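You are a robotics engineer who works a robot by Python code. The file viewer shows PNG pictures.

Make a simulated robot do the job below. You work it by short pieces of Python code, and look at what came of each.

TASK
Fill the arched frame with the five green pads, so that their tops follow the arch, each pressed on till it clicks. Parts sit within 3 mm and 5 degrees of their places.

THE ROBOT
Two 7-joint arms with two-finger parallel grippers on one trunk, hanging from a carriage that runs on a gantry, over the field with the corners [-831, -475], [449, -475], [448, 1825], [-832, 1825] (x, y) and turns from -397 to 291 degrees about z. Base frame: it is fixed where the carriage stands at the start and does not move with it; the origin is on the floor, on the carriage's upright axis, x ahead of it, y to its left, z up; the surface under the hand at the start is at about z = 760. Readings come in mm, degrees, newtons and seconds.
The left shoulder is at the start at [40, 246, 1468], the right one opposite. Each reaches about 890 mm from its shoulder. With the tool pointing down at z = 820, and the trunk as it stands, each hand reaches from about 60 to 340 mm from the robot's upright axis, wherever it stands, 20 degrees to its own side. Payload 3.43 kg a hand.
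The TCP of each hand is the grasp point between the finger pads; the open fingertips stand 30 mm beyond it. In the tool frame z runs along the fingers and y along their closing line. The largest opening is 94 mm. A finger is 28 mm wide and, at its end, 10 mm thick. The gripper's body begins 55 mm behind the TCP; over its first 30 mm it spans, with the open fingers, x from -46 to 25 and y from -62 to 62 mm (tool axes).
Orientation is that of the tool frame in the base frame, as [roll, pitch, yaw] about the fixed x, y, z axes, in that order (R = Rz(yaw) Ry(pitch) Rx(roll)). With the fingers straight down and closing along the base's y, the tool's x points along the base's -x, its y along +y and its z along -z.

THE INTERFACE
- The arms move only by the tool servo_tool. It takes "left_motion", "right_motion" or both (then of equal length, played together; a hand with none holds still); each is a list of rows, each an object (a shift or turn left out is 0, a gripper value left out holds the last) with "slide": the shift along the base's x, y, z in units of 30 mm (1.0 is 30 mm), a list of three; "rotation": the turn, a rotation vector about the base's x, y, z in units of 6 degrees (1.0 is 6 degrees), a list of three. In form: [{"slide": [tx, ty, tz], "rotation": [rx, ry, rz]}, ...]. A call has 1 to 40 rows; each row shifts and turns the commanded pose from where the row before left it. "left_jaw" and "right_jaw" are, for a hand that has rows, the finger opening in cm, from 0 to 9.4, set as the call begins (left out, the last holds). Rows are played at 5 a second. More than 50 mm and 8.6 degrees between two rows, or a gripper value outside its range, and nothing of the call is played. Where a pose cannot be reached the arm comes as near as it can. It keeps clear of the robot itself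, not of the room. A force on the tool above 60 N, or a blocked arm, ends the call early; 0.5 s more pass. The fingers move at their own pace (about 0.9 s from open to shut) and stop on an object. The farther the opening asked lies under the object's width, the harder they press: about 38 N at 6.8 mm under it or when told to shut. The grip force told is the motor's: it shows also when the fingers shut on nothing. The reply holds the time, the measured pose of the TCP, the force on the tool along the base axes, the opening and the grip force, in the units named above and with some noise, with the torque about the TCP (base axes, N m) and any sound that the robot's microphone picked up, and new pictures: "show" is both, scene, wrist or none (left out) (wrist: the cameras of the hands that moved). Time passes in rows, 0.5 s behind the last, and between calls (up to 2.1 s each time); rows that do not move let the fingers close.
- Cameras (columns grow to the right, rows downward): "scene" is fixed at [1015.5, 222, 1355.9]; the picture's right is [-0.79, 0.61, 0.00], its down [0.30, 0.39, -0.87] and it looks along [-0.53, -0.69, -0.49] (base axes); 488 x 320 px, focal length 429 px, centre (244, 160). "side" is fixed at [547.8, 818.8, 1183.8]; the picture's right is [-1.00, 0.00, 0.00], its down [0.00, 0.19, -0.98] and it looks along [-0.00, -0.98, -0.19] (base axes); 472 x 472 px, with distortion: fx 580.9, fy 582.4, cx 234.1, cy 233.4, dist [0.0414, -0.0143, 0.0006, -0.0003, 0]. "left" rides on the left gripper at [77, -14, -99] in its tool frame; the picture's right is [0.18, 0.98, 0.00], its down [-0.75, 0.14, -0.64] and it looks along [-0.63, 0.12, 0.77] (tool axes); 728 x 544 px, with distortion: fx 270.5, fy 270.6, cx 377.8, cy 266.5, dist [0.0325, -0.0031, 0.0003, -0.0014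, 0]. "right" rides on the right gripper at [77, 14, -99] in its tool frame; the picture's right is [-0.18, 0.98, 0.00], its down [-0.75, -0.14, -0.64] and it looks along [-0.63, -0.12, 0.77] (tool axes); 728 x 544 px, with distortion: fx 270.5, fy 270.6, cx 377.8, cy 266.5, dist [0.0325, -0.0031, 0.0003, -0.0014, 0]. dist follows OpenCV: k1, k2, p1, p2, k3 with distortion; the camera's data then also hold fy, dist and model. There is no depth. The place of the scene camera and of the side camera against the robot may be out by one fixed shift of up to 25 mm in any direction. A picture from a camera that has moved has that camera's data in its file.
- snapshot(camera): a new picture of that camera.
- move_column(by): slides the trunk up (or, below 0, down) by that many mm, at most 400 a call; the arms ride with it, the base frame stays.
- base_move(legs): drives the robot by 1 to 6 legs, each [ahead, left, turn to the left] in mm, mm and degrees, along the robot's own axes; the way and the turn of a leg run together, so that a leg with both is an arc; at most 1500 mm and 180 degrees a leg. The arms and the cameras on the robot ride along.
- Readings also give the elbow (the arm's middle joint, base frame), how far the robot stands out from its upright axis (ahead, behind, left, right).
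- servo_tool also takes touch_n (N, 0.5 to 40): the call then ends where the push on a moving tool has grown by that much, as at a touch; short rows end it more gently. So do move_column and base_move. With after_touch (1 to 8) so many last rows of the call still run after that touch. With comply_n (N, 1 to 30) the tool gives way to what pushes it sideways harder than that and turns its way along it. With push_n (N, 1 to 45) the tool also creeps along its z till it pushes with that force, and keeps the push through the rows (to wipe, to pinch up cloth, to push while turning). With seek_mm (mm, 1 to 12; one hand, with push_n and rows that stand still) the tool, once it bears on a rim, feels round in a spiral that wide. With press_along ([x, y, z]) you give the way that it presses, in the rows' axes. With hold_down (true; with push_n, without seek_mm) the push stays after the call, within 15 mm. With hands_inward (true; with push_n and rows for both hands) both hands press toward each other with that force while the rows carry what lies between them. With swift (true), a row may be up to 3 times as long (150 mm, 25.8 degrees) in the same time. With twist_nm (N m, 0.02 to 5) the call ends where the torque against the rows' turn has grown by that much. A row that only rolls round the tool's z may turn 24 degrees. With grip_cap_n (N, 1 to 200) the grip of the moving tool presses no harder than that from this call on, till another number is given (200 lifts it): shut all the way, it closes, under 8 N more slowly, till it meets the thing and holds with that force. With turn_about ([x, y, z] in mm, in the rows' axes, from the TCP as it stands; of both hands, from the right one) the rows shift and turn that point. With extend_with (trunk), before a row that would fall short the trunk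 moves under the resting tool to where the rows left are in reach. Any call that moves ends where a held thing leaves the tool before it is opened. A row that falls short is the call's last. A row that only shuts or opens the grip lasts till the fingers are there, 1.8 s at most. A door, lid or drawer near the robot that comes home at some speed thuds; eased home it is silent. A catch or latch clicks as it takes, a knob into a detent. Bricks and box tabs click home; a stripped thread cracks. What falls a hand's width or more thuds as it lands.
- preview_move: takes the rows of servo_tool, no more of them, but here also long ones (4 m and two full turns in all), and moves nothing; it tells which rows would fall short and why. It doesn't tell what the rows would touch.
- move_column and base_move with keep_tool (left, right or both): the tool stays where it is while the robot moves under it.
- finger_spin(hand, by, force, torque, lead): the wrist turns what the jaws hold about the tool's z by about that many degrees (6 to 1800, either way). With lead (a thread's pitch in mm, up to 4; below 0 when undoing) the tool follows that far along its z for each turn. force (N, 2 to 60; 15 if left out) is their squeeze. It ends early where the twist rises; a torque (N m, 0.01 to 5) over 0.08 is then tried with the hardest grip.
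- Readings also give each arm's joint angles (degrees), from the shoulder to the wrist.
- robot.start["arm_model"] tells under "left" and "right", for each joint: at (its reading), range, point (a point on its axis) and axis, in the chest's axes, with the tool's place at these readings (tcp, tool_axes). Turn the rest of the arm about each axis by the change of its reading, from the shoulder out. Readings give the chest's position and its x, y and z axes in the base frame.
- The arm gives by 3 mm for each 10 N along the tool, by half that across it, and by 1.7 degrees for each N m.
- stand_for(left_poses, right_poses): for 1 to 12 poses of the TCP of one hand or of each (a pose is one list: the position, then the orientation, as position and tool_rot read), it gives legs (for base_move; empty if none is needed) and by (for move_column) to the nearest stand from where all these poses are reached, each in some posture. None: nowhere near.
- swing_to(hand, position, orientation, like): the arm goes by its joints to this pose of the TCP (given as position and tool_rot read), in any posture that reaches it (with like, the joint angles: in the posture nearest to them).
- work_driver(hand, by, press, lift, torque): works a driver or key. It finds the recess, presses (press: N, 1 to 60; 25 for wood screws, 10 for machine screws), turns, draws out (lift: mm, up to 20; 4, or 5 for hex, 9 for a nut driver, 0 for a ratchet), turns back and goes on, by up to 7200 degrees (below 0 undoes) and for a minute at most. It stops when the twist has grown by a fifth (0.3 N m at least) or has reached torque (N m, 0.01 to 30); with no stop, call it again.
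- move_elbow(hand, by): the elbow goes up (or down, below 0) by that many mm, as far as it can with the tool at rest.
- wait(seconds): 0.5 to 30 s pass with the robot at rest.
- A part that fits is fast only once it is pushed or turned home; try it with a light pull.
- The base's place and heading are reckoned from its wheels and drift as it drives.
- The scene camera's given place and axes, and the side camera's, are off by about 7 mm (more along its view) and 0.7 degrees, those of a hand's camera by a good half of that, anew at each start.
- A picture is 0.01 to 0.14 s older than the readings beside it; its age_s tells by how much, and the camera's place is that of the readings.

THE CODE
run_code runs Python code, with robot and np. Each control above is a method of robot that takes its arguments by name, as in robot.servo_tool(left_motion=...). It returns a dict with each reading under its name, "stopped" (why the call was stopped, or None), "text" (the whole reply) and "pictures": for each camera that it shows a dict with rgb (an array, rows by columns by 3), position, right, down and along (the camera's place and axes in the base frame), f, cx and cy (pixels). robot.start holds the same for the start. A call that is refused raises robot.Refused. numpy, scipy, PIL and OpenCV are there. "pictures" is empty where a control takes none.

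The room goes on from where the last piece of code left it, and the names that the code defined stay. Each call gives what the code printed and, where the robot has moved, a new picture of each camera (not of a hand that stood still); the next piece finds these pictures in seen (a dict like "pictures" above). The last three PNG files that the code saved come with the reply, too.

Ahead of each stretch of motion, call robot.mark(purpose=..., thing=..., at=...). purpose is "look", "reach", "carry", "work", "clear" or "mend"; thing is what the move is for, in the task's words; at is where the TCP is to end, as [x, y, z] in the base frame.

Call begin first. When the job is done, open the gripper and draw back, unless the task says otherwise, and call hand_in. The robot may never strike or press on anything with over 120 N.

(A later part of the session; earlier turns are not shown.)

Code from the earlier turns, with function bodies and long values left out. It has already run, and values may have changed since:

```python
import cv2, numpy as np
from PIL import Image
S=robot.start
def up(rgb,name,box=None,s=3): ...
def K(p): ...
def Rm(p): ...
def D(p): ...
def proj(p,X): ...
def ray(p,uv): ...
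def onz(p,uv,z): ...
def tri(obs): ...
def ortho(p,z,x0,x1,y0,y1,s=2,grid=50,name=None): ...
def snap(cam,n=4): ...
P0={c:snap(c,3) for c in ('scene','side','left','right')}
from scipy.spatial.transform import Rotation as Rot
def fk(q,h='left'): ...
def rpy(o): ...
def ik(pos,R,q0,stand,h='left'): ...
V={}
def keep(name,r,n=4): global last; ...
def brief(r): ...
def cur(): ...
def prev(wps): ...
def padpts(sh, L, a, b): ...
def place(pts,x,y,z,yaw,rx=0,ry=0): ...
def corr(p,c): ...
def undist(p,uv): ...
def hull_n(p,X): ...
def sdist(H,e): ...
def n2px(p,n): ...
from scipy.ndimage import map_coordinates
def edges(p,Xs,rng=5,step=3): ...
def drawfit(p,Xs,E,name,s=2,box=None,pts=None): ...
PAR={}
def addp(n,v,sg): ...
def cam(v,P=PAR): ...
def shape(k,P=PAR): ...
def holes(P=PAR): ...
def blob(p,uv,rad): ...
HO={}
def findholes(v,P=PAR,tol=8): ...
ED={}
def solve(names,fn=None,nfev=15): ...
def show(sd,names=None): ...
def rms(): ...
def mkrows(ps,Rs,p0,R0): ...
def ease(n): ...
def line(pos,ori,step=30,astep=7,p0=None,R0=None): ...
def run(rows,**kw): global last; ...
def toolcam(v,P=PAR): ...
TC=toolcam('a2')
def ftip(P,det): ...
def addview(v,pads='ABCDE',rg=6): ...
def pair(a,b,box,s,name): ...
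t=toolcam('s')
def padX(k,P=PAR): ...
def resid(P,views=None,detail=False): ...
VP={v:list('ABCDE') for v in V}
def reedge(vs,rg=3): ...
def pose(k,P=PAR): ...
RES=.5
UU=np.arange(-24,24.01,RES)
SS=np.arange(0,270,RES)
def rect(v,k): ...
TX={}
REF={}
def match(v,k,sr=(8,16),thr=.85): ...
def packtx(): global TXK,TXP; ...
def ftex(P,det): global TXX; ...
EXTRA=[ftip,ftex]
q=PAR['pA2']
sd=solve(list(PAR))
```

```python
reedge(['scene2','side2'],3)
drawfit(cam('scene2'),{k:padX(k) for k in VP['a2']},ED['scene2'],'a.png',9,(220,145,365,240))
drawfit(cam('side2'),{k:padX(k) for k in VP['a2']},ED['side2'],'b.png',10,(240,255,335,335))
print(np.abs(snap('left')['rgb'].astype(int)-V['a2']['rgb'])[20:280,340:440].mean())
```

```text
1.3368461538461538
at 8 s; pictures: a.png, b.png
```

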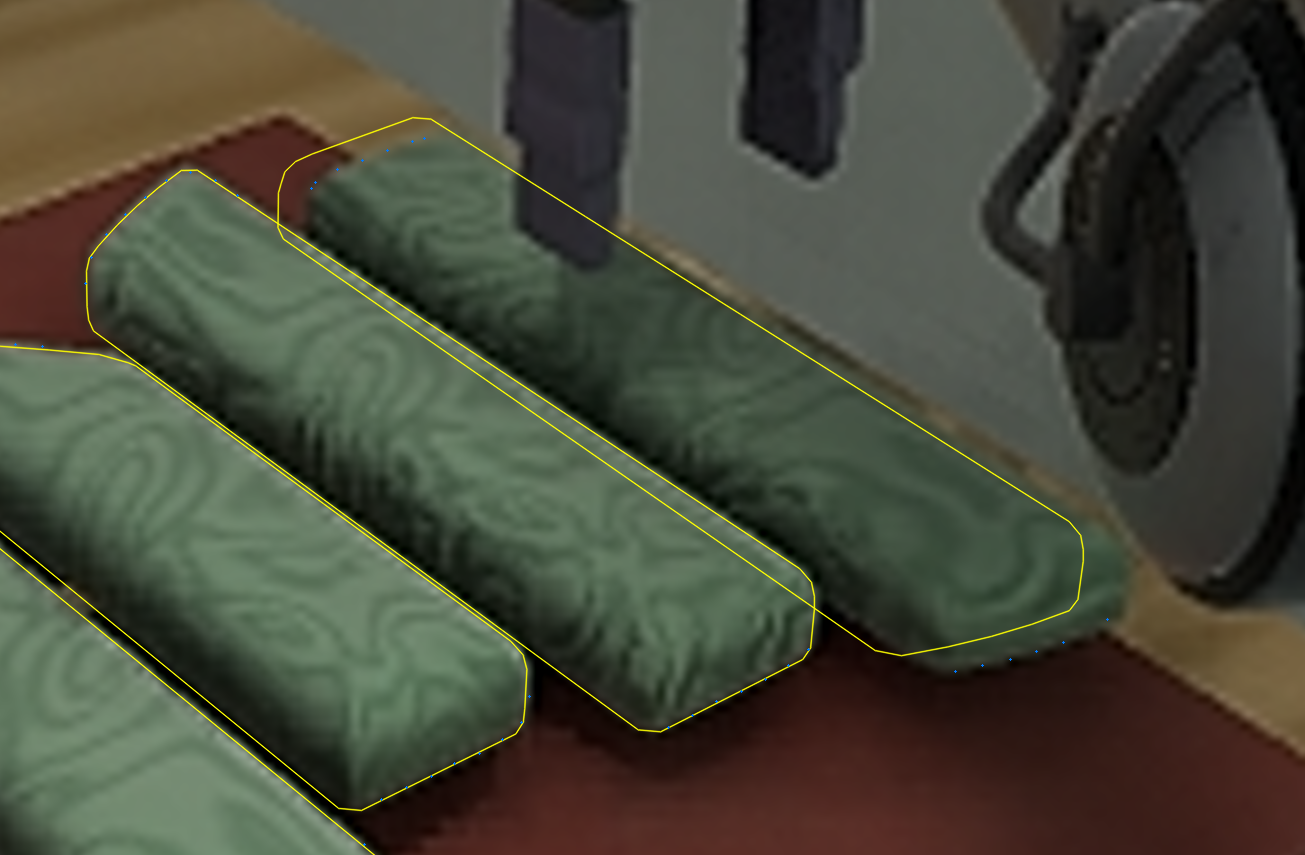

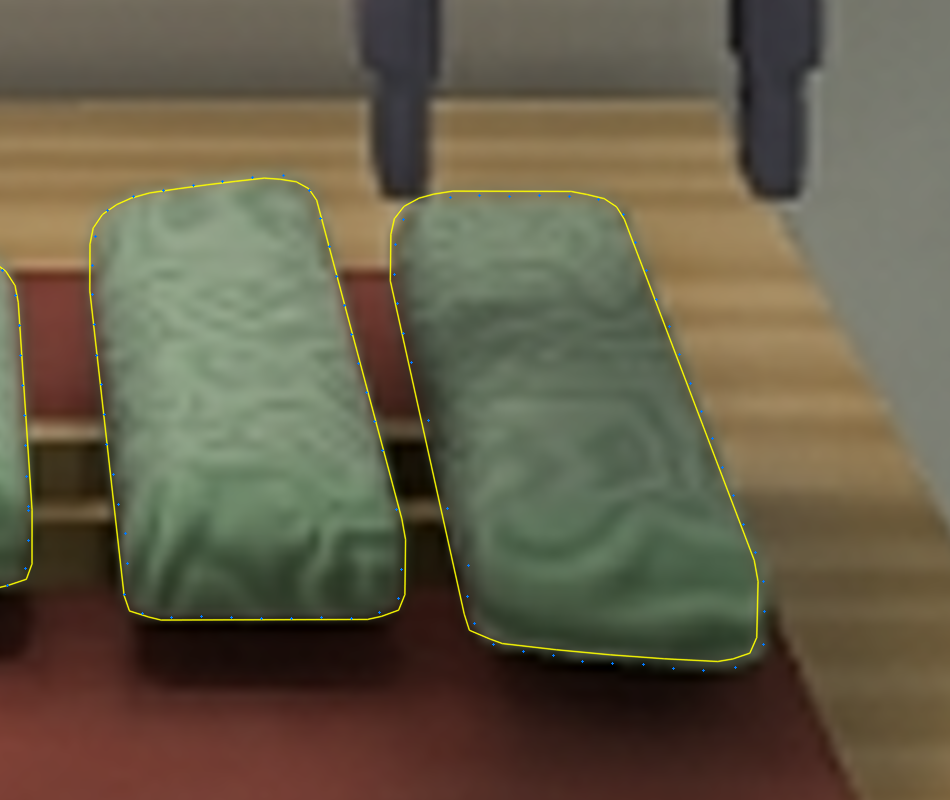

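```python
print([(v,V[v]['age_s']) for v in('a2','scene2','side2')])
r=robot.wait(seconds=0.5);brief(r);keep('a3',r);V['scene2']=snap('scene',3);V['side2']=snap('side',3)
print([(v,V[v]['age_s']) for v in('a3','scene2','side2')],toolcam('a3')['position'].tolist())
addp('v_a3',[0]*6,[.4,.4,.4,.06,.06,.06]);addp('pA3',PAR['pA2'],[20,20,3,3,2,.3])
for v in('a3','scene2','side2'):VP[v]=['A3']+list('BCDE')
print(match('a3','A3',(12,80)))
drawfit(cam('scene2'),{k:padX(k) for k in VP['a3']},None,'a.png',6,(220,145,365,240))
drawfit(cam('side2'),{k:padX(k) for k in VP['a3']},None,'b.png',7,(240,255,335,335))
drawfit(cam('a3'),{k:padX(k) for k in VP['a3']},None,'c.png',2,(250,0,728,400))
```

```text
[('a2', 0.047), ('scene2', 0.125), ('side2', 0.081)]
{'stopped': None, 'time': 8.0, 'left_position': [406.1, -392.0, 876.1], 'left_tool_rot': [-180.0, -0.1, 90.0], 'left_ft_force': [0.7, 0.2, 0.1], 'left_mean force': [-0.35, -0.2, 0.27], 'left_moment': [-0.02, -0.01, -0.02], 'left_opening': 67.9, 'left_gripper_force': 0.0, 'left_joint angles': [7.9, -4.4, -45.5, 90.6, 15.4, -99.7, 14.7], 'left_elbow': [566.5, -74.3, 1037.4], 'chest position': [347.3, -21.5, 1368.1]}
[('a3', 0.024), ('scene2', 0.102), ('side2', 0.057)] [76.57389287425521, -14.100000000000046, -99.56650506110009]
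(9, [-0.7, -5.3])
at 8 s; pictures: scene, side, a.png, b.png, c.png
```

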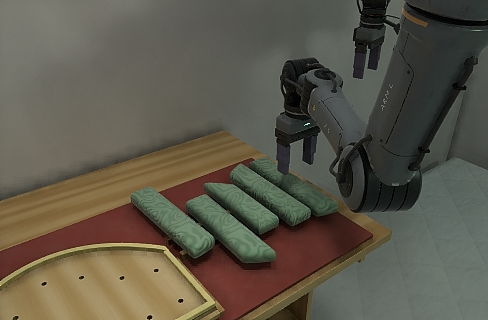

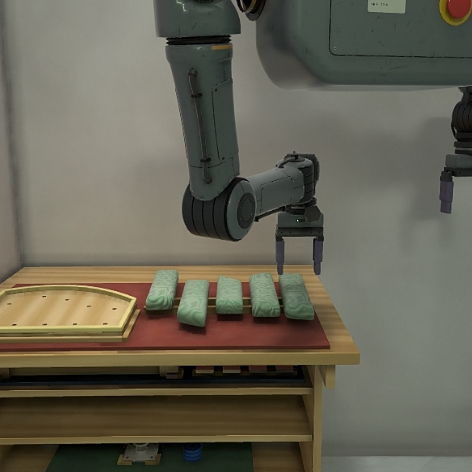

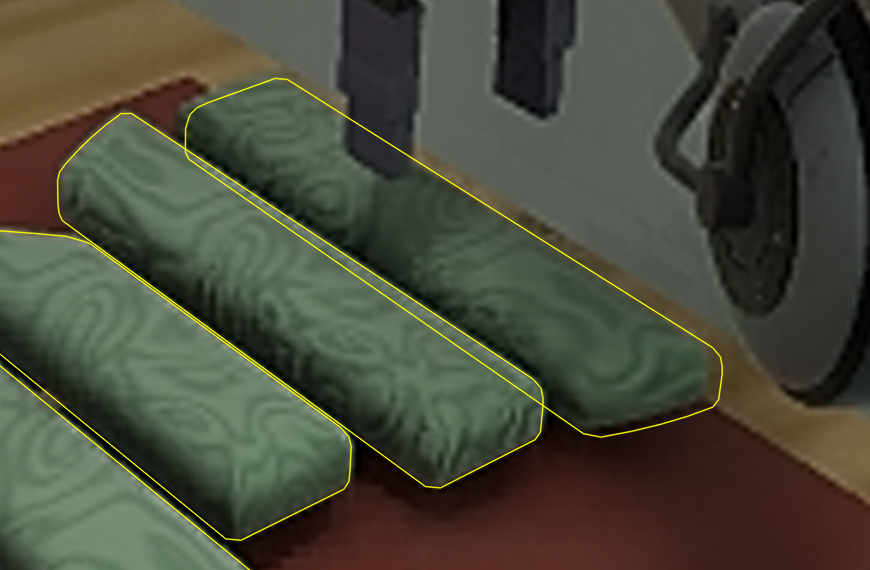

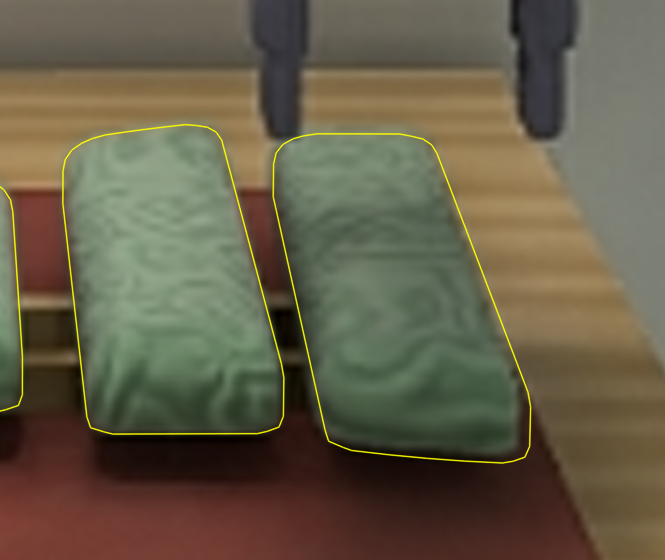

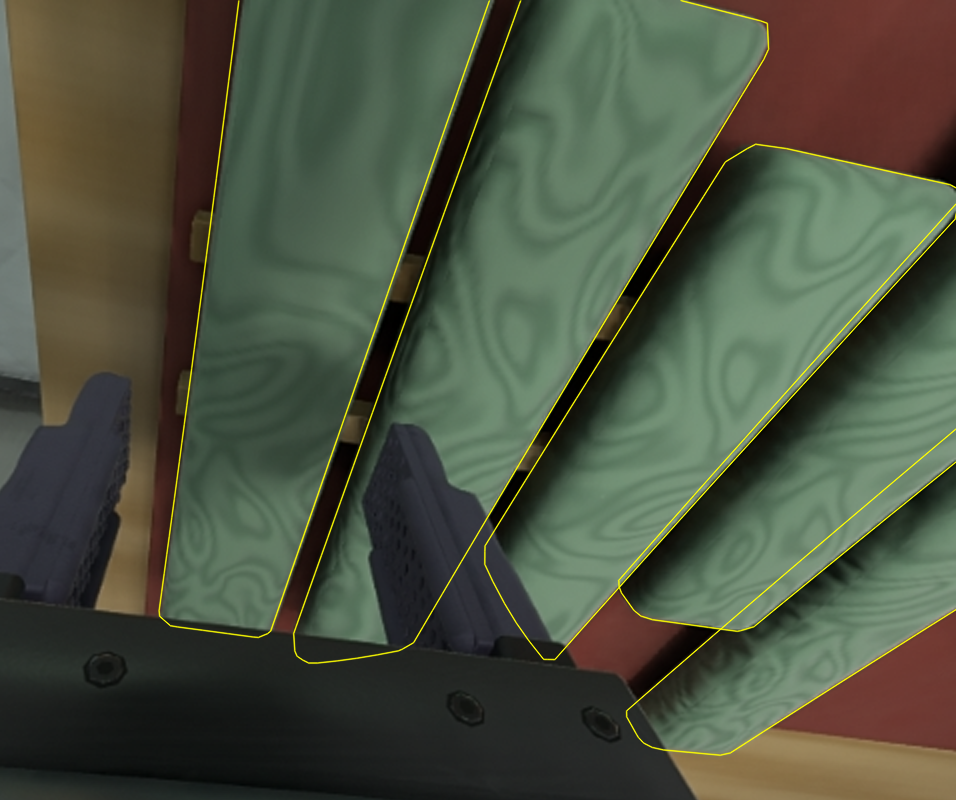

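```python
ED.pop('scene2');ED.pop('side2')
for k in 'BC':match('a3',k)
packtx();solve(['pA3']);reedge(['a3','scene2','side2']);sd=solve(list(PAR));show(sd,['sh','z0','pA3','pB','cl','F']);rms()
def onpad(k,u,s,z=0): t,R=pose(k);return t+R@[u,-s,z]
g=onpad('A3',0,107.5);print(g,'B side',onpad('B',-28,135))
print('mat corners',tri([(cam('r0'),(622.3,27.8)),(cam('l0'),(272.0,79.3)),(cam('scene'),(372.5,234.75))]),tri([(cam('r0'),(282,109.2)),(cam('a1'),(298.2,271.0)),(cam('a0'),(311.8,230.4))]))
```

```text
sh [56.07, 29.58, 14.72, 13.15, 3.58, 5.14, 3.74] +- [0.25, 0.78, 1.01, 0.65, 1.28, 1.05, 0.22]
z0 [782.25] +- [1.38]
pA3 [409.64, -529.83, 782.31, 178.45, 0.02, -0.02] +- [0.52, 1.11, 1.41, 0.15, 0.19, 0.28]
pB [481.85, -288.3, -0.22] +- [0.54, 0.8, 0.14]
cl [0.72, -0.24, -0.06, -0.51, -0.37, 0.24] +- [0.31, 0.69, 1.24, 0.09, 0.1, 0.11]
F [795.86, -257.39, 782.52, -0.18, 57.92] +- [1.39, 1.24, 1.4, 0.15, 0.22]
{'a0_h': 0.07, 'a0_A': 0.2, 'a0_B': 0.23, 'a0_C': 0.25, 'a0_D': 0.23, 'a0_E': 0.18, 'a1_h': 0.02, 'a1_A': 0.15, 'a1_B': 0.3, 'a1_C': 0.3, 'a1_D': 0.06, 'a1_E': 0.17, 'scene_h': 0.07, 'scene_A': 0.17, 'scene_B': 0.2, 'scene_C': 0.23, 'scene_D': 0.17, 'scene_E': 0.2, 'side_h': 0.12, 'side_A': 0.22, 'side_B': 0.33, 'side_C': 0.23, 'side_D': 0.23, 'side_E': 0.25, 'r0_A': 0.2, 'r0_B': 0.19, 'r0_C': 0.13, 'r0_D': 0.17, 'r0_E': 0.14, 'l0_A': 0.25, 'l0_B': 0.18, 'l0_C': 0.27, 'l0_D': 0.28, 'l0_E': 0.11, 'a2_A2': 0.15, 'a2_B': 0.35, 'a2_C': 0.17, 'a2_D': 0.17, 'a2_E': 0.1, 'scene2_A3': 0.23, 'scene2_B': 0.13, 'scene2_C': 0.21, 'scene2_D': 0.14, 'scene2_E': 0.19, 'side2_A3': 0.24, 'side2_B': 0.31, 'side2_C': 0.22, 'side2_D': 0.21, 'side2_E': 0.28, 'a3_A3': 0.17, 'a3_B': 0.33, 'a3_C': 0.17, 'a3_D': 0.16, 'a3_E': 0.1, 'tip': 0.39, 'tex': 0.14, 'texz': 0.07}
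[ 412.6 -422.4  782.3] B side [ 453.3 -423.2  782.2]
mat corners (array([ 372.9, -181.7,  764.2]), [array([-0.1, -0.3]), array([-0.5,  0.5]), array([0.3, 0.1])]) (array([ 371.7, -599.9,  765. ]), [array([-0.1, -0.5]), array([0.1, 0.1]), array([0.3, 0.1])])
at 8 s; pictures: none, as the robot has not moved
```

```python
from scipy.ndimage import gaussian_filter1d
def path(wps,step=35,astep=7.5,blend=12,p0=None,R0=None,end=None):
    """wps: (pos, yaw change from the start in deg, or None); tool is levelled on the first leg; corners rounded"""
    if p0 is None: p0,R0=cur()
    y0=np.degrees(np.arctan2(R0[1,0],R0[0,0]));W=[np.r_[p0,y0]]
    for q,y in wps: W.append(np.r_[q,y])
    W=np.array(W,float);W[0,3]=y0+360*round((W[1,3]-y0)/360);k=step/astep
    seg=lambda A:np.maximum(np.linalg.norm(np.diff(A[:,:3],axis=0),axis=1),abs(np.diff(A[:,3]))*k)
    l=np.r_[0,np.cumsum(seg(W))];t=np.linspace(0,l[-1],int(l[-1]*2)+2);A=np.stack([np.interp(t,l,W[:,i]) for i in range(4)],1)
    pad=int(blend*8)+1;A=gaussian_filter1d(np.vstack([[A[0]]*pad,A,[A[-1]]*pad]),blend*2,axis=0,mode='nearest');l=np.r_[0,np.cumsum(seg(A))]
    n=1
    while np.diff(np.r_[0,ease(n)]).max()*l[-1]>step:n+=1
    e=ease(n);B=np.stack([np.interp(e*l[-1],l,A[:,i]) for i in range(4)],1);B[-1]=W[-1]
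    tl=Rot.from_matrix(R0@rpy([180,0,y0]).T).as_rotvec()
    global PB;PB=B
    return mkrows(B[:,:3],[Rot.from_rotvec(tl*max(0,1-2*f)).as_matrix()@rpy([180,0,b[3]]) for b,f in zip(B,e)],p0,R0)
STILL={'slide':[0,0,0]}
robot.mark(purpose="reach",thing="green pad for the middle place",at=[411.4,-422.4,820])
r=run(path([((411.4,-422.4,856),88.5),((411.4,-422.4,820),88.5)],step=14,blend=6),left_jaw=6.2);keep('a4',r)
```

```text
{'stopped': None, 'time': 9.9, 'left_position': [411.4, -421.9, 819.3], 'left_tool_rot': [179.8, -0.3, 88.7], 'left_ft_force': [-0.4, -0.3, -0.2], 'left_moment': [0.0, -0.01, 0.01], 'left_opening': 61.8, 'left_gripper_force': 0.1, 'left_joint angles': [9.9, -8.7, -40.2, 76.1, 12.8, -89.4, 11.0], 'left_elbow': [549.5, -90.1, 1046.1], "left joints allow a turn about the tool's z of": [340.0, 0.0], 'chest position': [347.3, -21.5, 1368.2]}
["left joints allow a turn about the tool's z of: [340.0, 0.0]"]
at 10 s; pictures: scene, left, side
```

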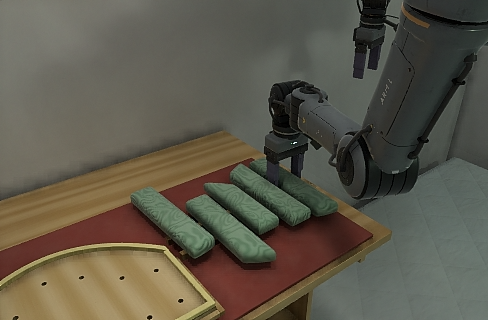

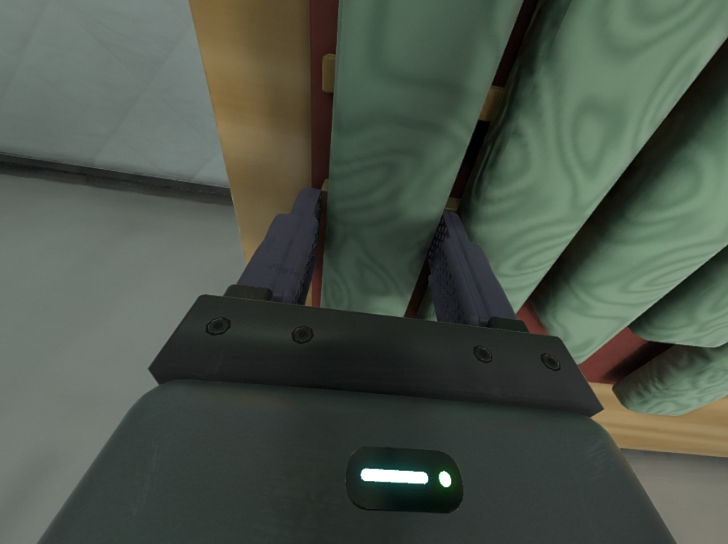

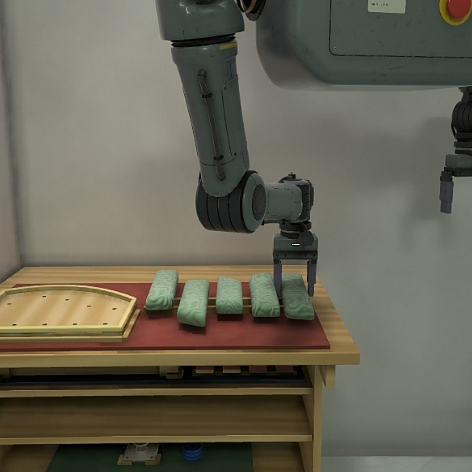

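```python
r=run([STILL],left_jaw=4.6);keep('a5',r)
H=holes();m=(H[2]+H[7])/2;print(m)
p,_=cur()
rows=path([((p[0],p[1],882),88.6),((m[0],m[1],882),269.8),((m[0],m[1],858),269.8)],step=38,astep=8,blend=10)
t=robot.preview_move(left_motion=rows)['text'];print(len(rows),t)
if 50<r['left_opening']<58 and t.startswith('every'):
    robot.mark(purpose="carry",thing="green pad for the middle place",at=[float(m[0]),float(m[1]),820])
    r=run(rows+[STILL]);keep('a6',r);V['side3']=snap('side',4);V['scene3']=snap('scene',4)
    up(V['side3']['rgb'],'a.png',(0,220,160,350),8);up(V['scene3']['rgb'],'b.png',(0,160,240,320),6)
```

```text
{'stopped': None, 'time': 10.7, 'left_position': [411.3, -422.0, 819.5], 'left_tool_rot': [179.9, -0.2, 88.1], 'left_ft_force': [-0.1, 0.2, 0.2], 'left_mean force': [-0.15, -0.08, -0.26], 'left_moment': [-0.05, -0.04, 0.01], 'left_opening': 54.6, 'left_gripper_force': 32.5, 'left_joint angles': [9.9, -8.7, -40.3, 76.1, 12.6, -89.4, 10.7], 'left_elbow': [549.5, -90.1, 1046.1], "left joints allow a turn about the tool's z of": [340.0, 0.0], 'chest position': [347.3, -21.6, 1368.1]}
["left joints allow a turn about the tool's z of: [340.0, 0.0]"]
[ 911.5 -335.3  782.5]
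27 every row is in reach
{'stopped': None, 'time': 16.7, 'left_position': [912.1, -334.6, 857.0], 'left_tool_rot': [-179.8, 0.2, -90.2], 'left_ft_force': [0.4, -0.8, 0.0], 'left_moment': [0.03, 0.01, 0.01], 'left_opening': 54.6, 'left_gripper_force': 32.9, 'left_joint angles': [17.4, 9.9, 11.6, 73.1, 67.8, -95.9, 82.5], 'left_elbow': [694.2, -99.3, 1061.0], "left joints allow a turn about the tool's z of": [360.0, -100.0], 'chest position': [347.4, -21.5, 1368.2]}
["left joints allow a turn about the tool's z of: [360.0, -100.0]"]
at 17 s; pictures: scene, left, side, a.png, b.png
```

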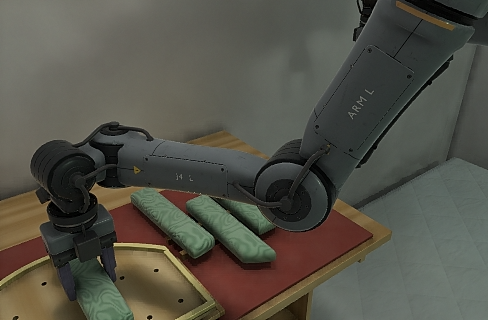

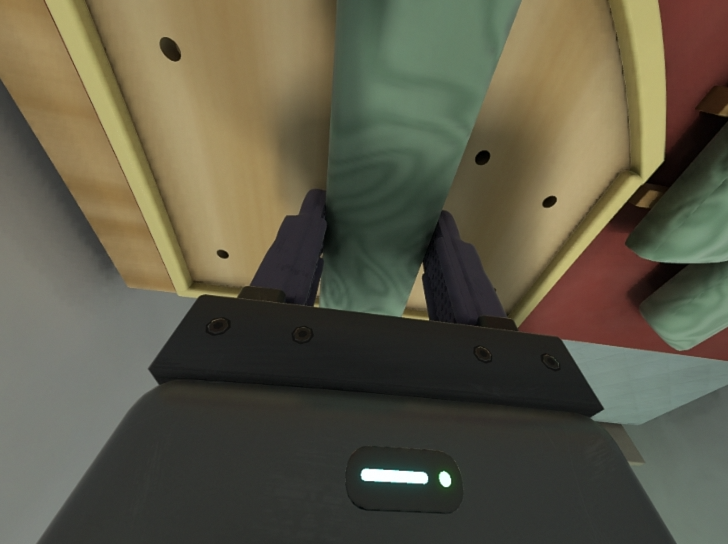

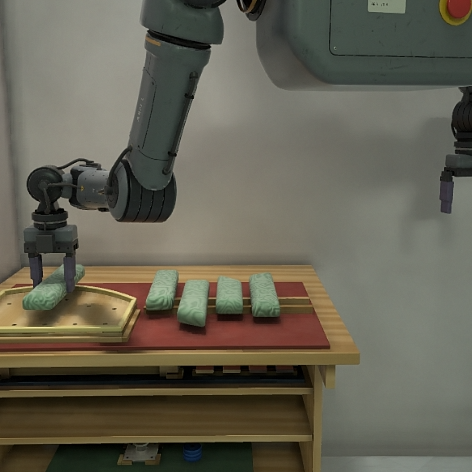

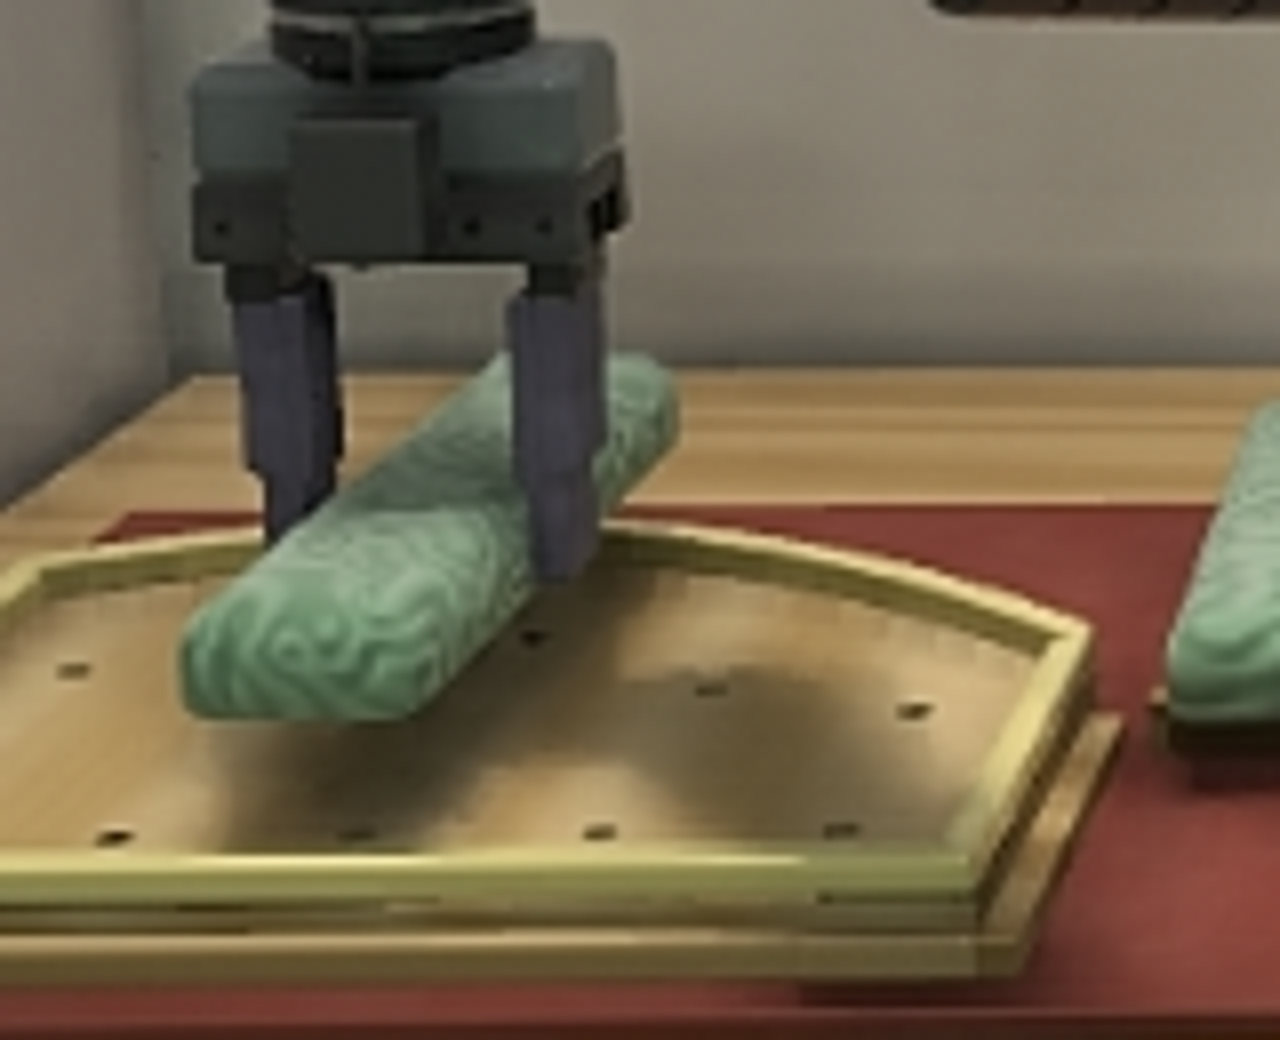

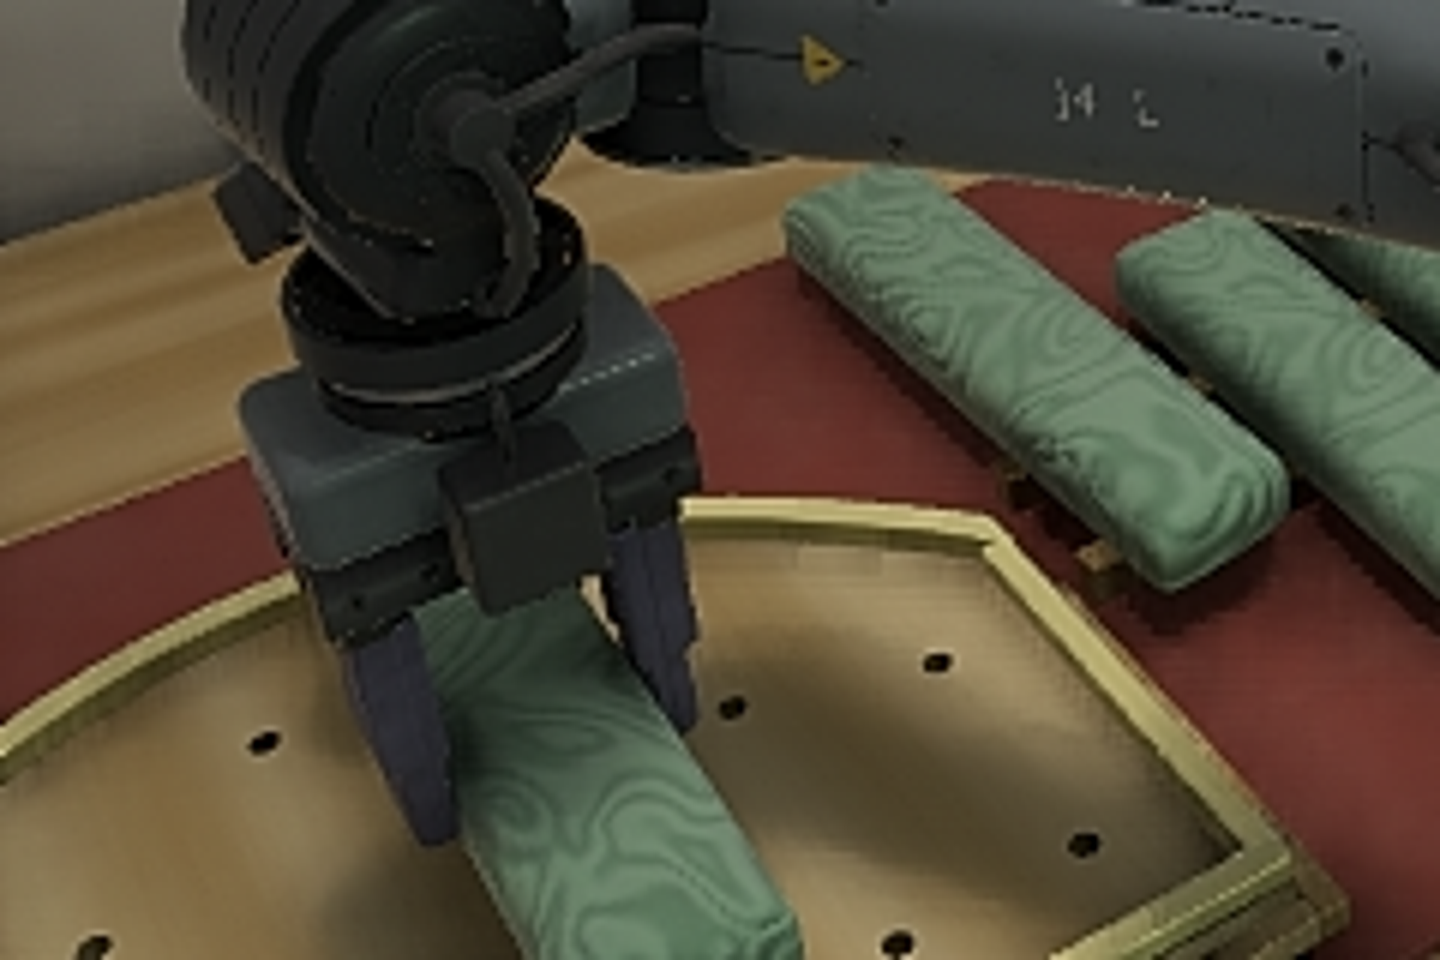

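```python
addp('v_a6',[0]*6,[.8,.8,.8,.12,.12,.12]);addp('v_a4',[0]*6,[.5,.5,.5,.08,.08,.08])
VP['a4']=['A3']+list('BCDE');print(match('a4','A3'),match('a4','B'));reedge(['a4'],5)
p,R=cur();addp('pA4',[p[0],p[1]+107.8,p[2]-37,-.2,0,0],[10,10,10,3,3,3])
for v in('a6','side3','scene3'):VP[v]=['A4','D','E']
HO['a6']={i:blob(V['a6'],u,rd) for i,u,rd in [(9,(170,48),19),(4,(222,254),10),(6,(482,157),13),(5,(549,201),12)]};print(HO['a6'],proj(cam('a6'),holes()[[9,4,6,5]]))
print(match('a6','A4',(12,24)));packtx();solve(['pA4','v_a6','F']);reedge(['a6','side3','scene3'],4);print(match('a6','A4'));packtx()
sd=solve(list(PAR));show(sd,['sh','z0','pA3','pA4','gA','pB','cl','F','hd','v_a6','v_a4']);rms()
drawfit(cam('a6'),{k:padX(k) for k in VP['a6']},ED['a6'],'a.png',2,(0,0,728,400),holes())
drawfit(cam('side3'),{},None,'b.png',20,(10,280,80,330),np.array([onpad('A4',0,30,-14),onpad('A4',0,185,-14)]))
ortho(cam('a6'),PAR['F'][2],740,1090,-480,-200,4,10,name='c.png');
```

```text
(3, [-0.9, 0.1]) (5, [0.2, 0.4])
{9: array([169.9,  48.8]), 4: array([222.4, 253.7]), 6: array([482.1, 157.3]), 5: array([549. , 201.3])} [[167.2  42.9]
 [221.2 250.8]
 [481.6 153.4]
 [548.9 198. ]]
(5, [-0.1, -1.0])
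(5, [0.1, 0.4])
sh [55.96, 29.65, 14.84, 13.1, 3.87, 5.31, 3.75] +- [0.18, 0.74, 0.94, 0.54, 1.28, 0.97, 0.21]
z0 [782.87] +- [1.17]
pA3 [409.88, -529.12, 782.8, 178.56, 0.02, -0.09] +- [0.45, 0.72, 1.23, 0.12, 0.17, 0.27]
pA4 [913.92, -226.92, 820.95, -0.23, 0.04, -2.62] +- [0.83, 0.84, 1.34, 0.15, 0.27, 0.65]
gA [256.24, 0.23, -3.06] +- [0.67, 0.02, 0.74]
pB [481.46, -287.96, -0.12] +- [0.33, 0.46, 0.12]
cl [0.39, -0.26, -0.4, -0.5, -0.24, 0.17] +- [0.27, 0.66, 1.01, 0.07, 0.08, 0.09]
F [795.01, -256.32, 783.47, -0.08, 57.85] +- [0.6, 0.69, 1.11, 0.11, 0.12]
hd [90.12, 110.04, 154.87, 179.79, 129.81] +- [0.38, 0.37, 0.43, 0.47, 0.35]
v_a6 [-0.24, -0.34, 0.07, 0.03, 0.04, 0.02] +- [0.71, 0.63, 0.57, 0.09, 0.07, 0.07]
v_a4 [-0.53, -0.32, -0.52, -0.01, 0.07, -0.03] +- [0.26, 0.28, 0.3, 0.06, 0.06, 0.06]
{'a0_h': 0.08, 'a0_A': 0.21, 'a0_B': 0.24, 'a0_C': 0.23, 'a0_D': 0.24, 'a0_E': 0.2, 'a1_h': 0.02, 'a1_A': 0.14, 'a1_B': 0.3, 'a1_C': 0.3, 'a1_D': 0.09, 'a1_E': 0.16, 'scene_h': 0.07, 'scene_A': 0.18, 'scene_B': 0.19, 'scene_C': 0.21, 'scene_D': 0.17, 'scene_E': 0.2, 'side_h': 0.11, 'side_A': 0.21, 'side_B': 0.33, 'side_C': 0.22, 'side_D': 0.22, 'side_E': 0.23, 'r0_A': 0.2, 'r0_B': 0.19, 'r0_C': 0.15, 'r0_D': 0.17, 'r0_E': 0.17, 'l0_A': 0.26, 'l0_B': 0.19, 'l0_C': 0.26, 'l0_D': 0.3, 'l0_E': 0.09, 'a2_A2': 0.15, 'a2_B': 0.35, 'a2_C': 0.18, 'a2_D': 0.2, 'a2_E': 0.15, 'scene2_A3': 0.23, 'scene2_B': 0.15, 'scene2_C': 0.2, 'scene2_D': 0.14, 'scene2_E': 0.19, 'side2_A3': 0.22, 'side2_B': 0.31, 'side2_C': 0.21, 'side2_D': 0.2, 'side2_E': 0.25, 'a3_A3': 0.17, 'a3_B': 0.33, 'a3_C': 0.17, 'a3_D': 0.23, 'a3_E': 0.13, 'a4_A3': 0.19, 'a4_B': 0.07, 'a4_C': 0.18, 'a4_D': 0.3, 'a4_E': 0.28, 'a6_h': 0.02, 'a6_A4': 0.2, 'a6_D': 0.15, 'a6_E': 0.37, 'side3_A4': 0.38, 'side3_D': 0.22, 'side3_E':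 0.24, 'scene3_A4': 0.27, 'scene3_D': 0.17, 'scene3_E': 0.21, 'tip': 0.4, 'tex': 0.21, 'texz': 0.13}
at 17 s; pictures: a.png, b.png, c.png
```

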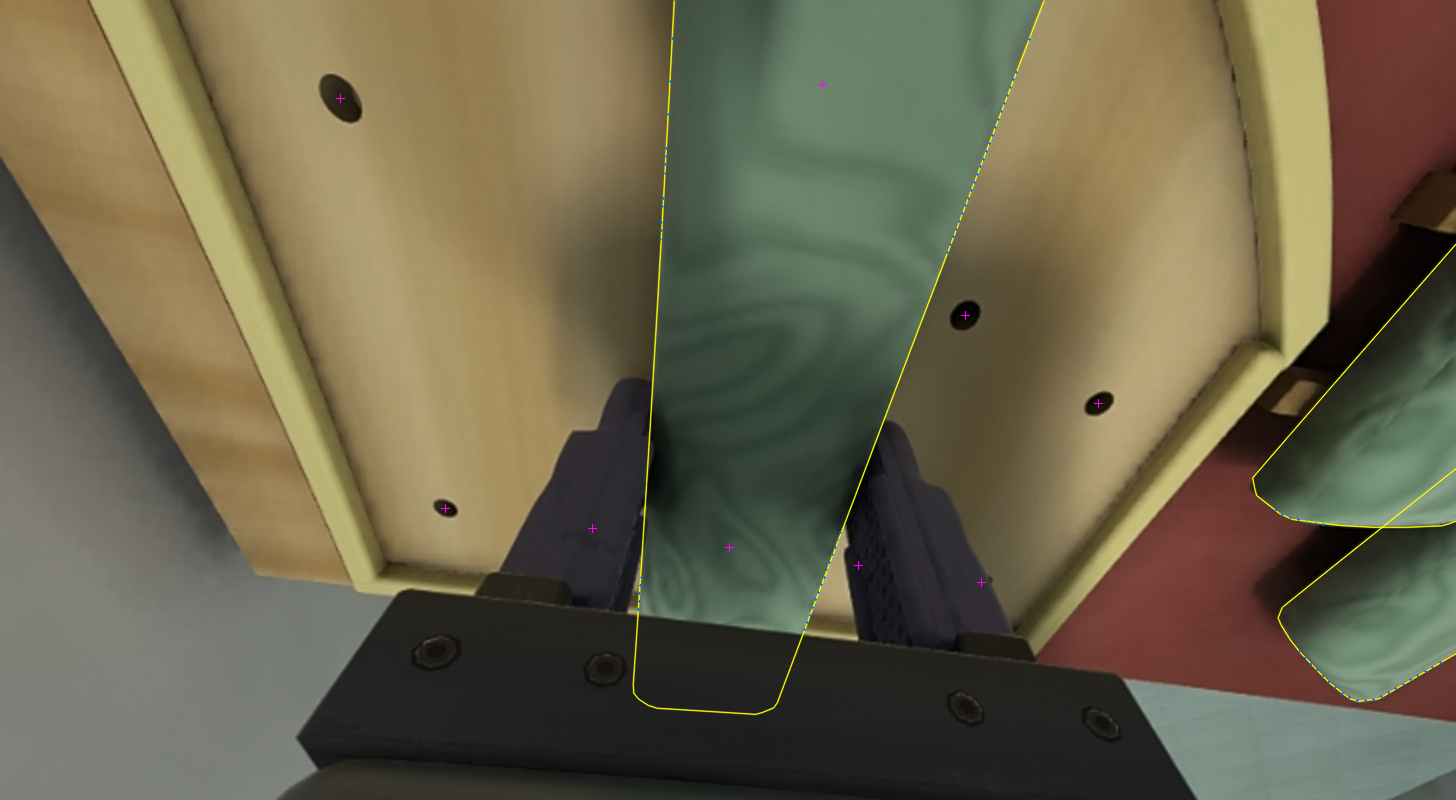

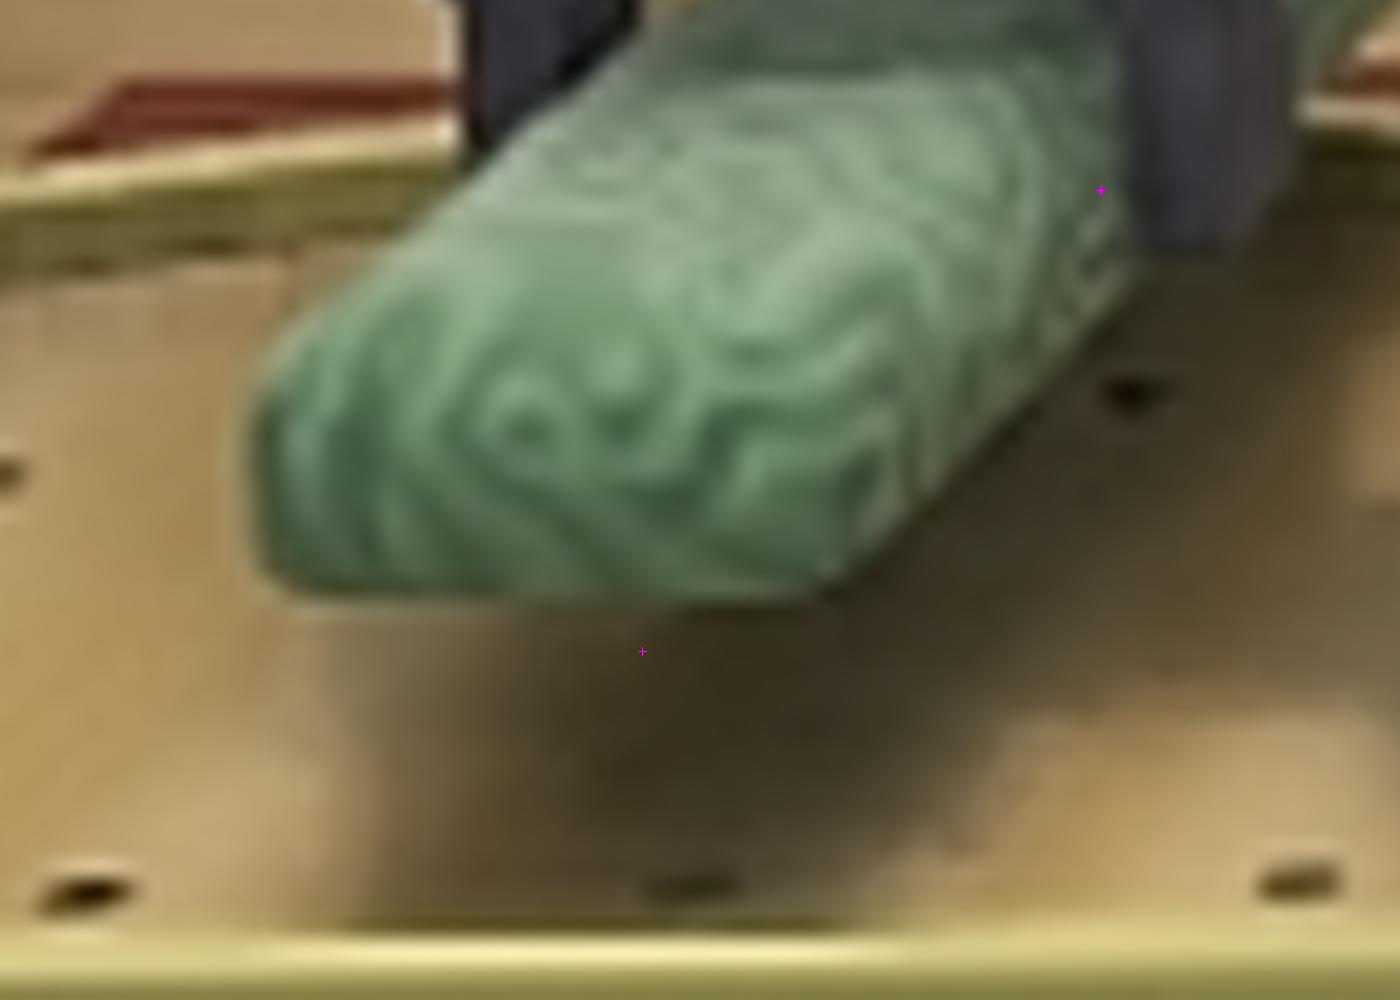

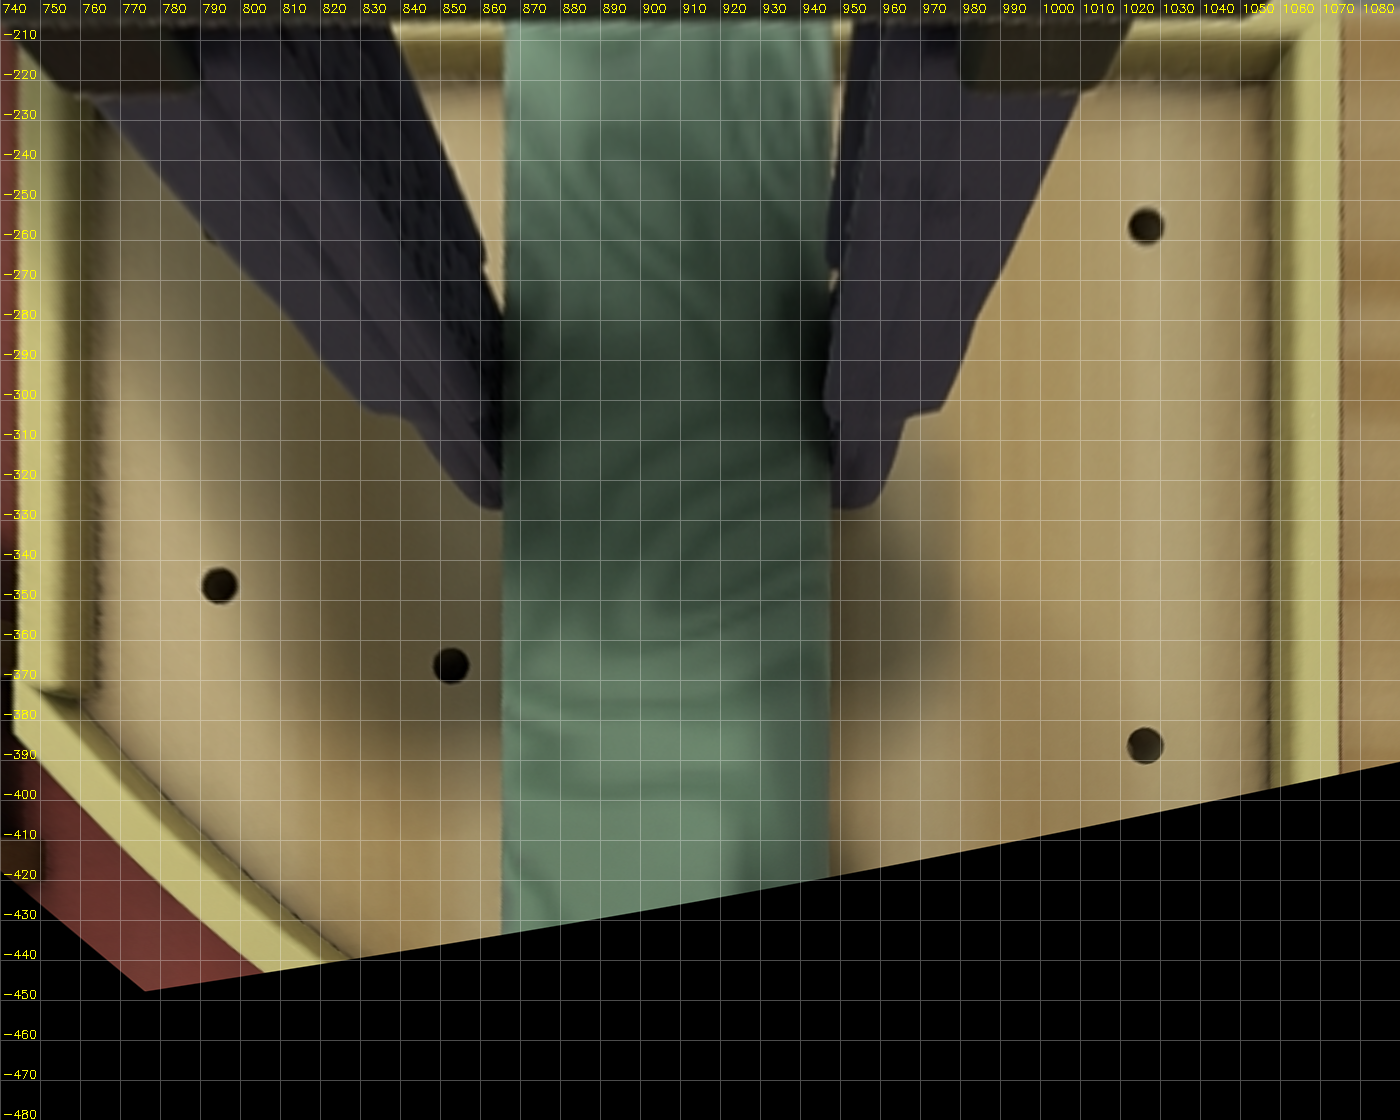

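```python
for v in('a2','a3','a4','a5','a6'): t=toolcam(v);print(v,np.round(t['position'],2).tolist(),np.round(np.degrees(Rot.from_matrix(Rm(t).T@Rm(TC)).as_rotvec()),2).tolist())
ts=[toolcam(v) for v in('a2','a3','a4','a5','a6')]
for k in('position','right','down','along'):TC[k]=np.mean([t[k] for t in ts],0)
def toolpose(v,P=PAR):
    c=cam(v,P);t=corr(TC,P['cl']);R=Rm(c).T@Rm(t);return c['position']-R@t['position'],R
HELD={'A4':'a6'}
def inhand(k,P=PAR):
    p,R=toolpose(HELD[k],P);t,Rp=pose(k,P);return (p-t)@Rp,Rp.T@R   # tool in the pad's frame
def fheld(P,det):
    o=[]
    for k in HELD:
        q,R=inhand(k,P);o+=[(q+R[:,2]*24)[0]/.25,np.degrees(R[1,1])/.2,np.degrees(R[2,1])/.5]
    det['held']=np.array(o);return det['held']
EXTRA=[ftip,ftex,fheld]
sd=solve(list(PAR));show(sd,['sh','z0','pA3','pA4','cl','F','hd','v_a6']);print(fheld(PAR,{}),inhand('A4')[0],toolpose('a6')[0],cur()[0])
SP=34.6
def slotpose(i):
    return holes()[i]+rpy([0,0,PAR['F'][3]])@[0,SP,0],rpy([0,0,PAR['F'][3]])
def target(k,i):
    q,R=inhand(k);t,Rs=slotpose(i);p,Rt=toolpose(HELD[k]);st=V[HELD[k]]['st']
    # move relative to the reading at that picture
    return np.array(st['left_position'])+(t+Rs@q-p),Rot.from_matrix(Rs@R@Rt.T@rpy(st['left_tool_rot'])).as_euler('xyz',degrees=True)
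print([np.round(a,2).tolist() for a in target('A4',2)])
```

```text
a2 [76.45, -14.13, -99.57] [-0.0, -0.0, -0.0]
a3 [76.57, -14.1, -99.57] [-0.0, -0.01, 0.03]
a4 [77.45, -12.5, -99.04] [0.17, -0.23, 0.28]
a5 [77.72, -14.1, -99.05] [0.0, -0.03, 0.09]
a6 [77.4, -14.52, -100.52] [0.08, -0.1, -0.04]
sh [55.96, 29.67, 14.92, 13.08, 3.85, 5.36, 3.75] +- [0.18, 0.74, 0.93, 0.54, 1.27, 0.97, 0.21]
z0 [783.01] +- [1.15]
pA3 [409.96, -529.37, 782.94, 178.61, 0.02, -0.06] +- [0.42, 0.72, 1.22, 0.11, 0.17, 0.27]
pA4 [913.51, -226.65, 821.02, -0.13, 0.05, -1.65] +- [0.79, 0.83, 1.29, 0.12, 0.26, 0.57]
cl [0.21, 0.03, -0.39, -0.5, -0.21, 0.13] +- [0.25, 0.66, 0.97, 0.07, 0.07, 0.08]
F [794.92, -256.18, 783.59, -0.03, 57.87] +- [0.6, 0.67, 1.09, 0.1, 0.12]
hd [90.14, 110.07, 154.91, 179.84, 129.86] +- [0.38, 0.37, 0.42, 0.47, 0.35]
v_a6 [-0.22, -0.35, 0.05, 0.03, 0.05, 0.03] +- [0.7, 0.62, 0.57, 0.09, 0.07, 0.07]
[-0.  -0.3  2.9] [   0.6 -108.4   36.8] [ 912.8 -335.1  857.7] [ 912.1 -334.6  857. ]
[[910.53, -329.55, 819.67], [178.55, 0.15, -90.1]]
at 17 s; pictures: none, as the robot has not moved
```

```python
robot.mark(purpose="carry",thing="green pad for the middle place",at=[910.3,-329.8,820])
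r=run(path([((910.3,-329.8,843),-90.05),((910.3,-329.8,819),-90.05)],step=3.5,blend=3),touch_n=5);keep('a7',r);print(toolpose('a7')[0])
```

```text
{'stopped': "stopped in row 12 (left hand): the force on the tool changed by as much as was asked; the commanded pose now lies on the row's line, as far along as the tool got", 'time': 19.6, 'left_position': [910.0, -331.5, 830.8], 'left_tool_rot': [-179.8, 0.2, -90.2], 'left_ft_force': [0.1, -0.3, -0.3], 'left_moment': [-0.01, 0.02, -0.01], 'left_opening': 54.6, 'left_gripper_force': 31.9, 'left_joint angles': [18.5, 4.9, 19.0, 70.0, 64.1, -88.0, 80.6], 'left_elbow': [669.5, -115.0, 1058.8], "left joints allow a turn about the tool's z of": [360.0, -180.0], 'chest position': [347.2, -21.5, 1368.1]}
["left joints allow a turn about the tool's z of: [360.0, -180.0]", "stopped in row 12 (left hand): the force on the tool changed by as much as was asked; the commanded pose now lies on the row's line, as far along as the tool got"]
[ 911.7 -330.3  830. ]
at 20 s; pictures: scene, left, side
```

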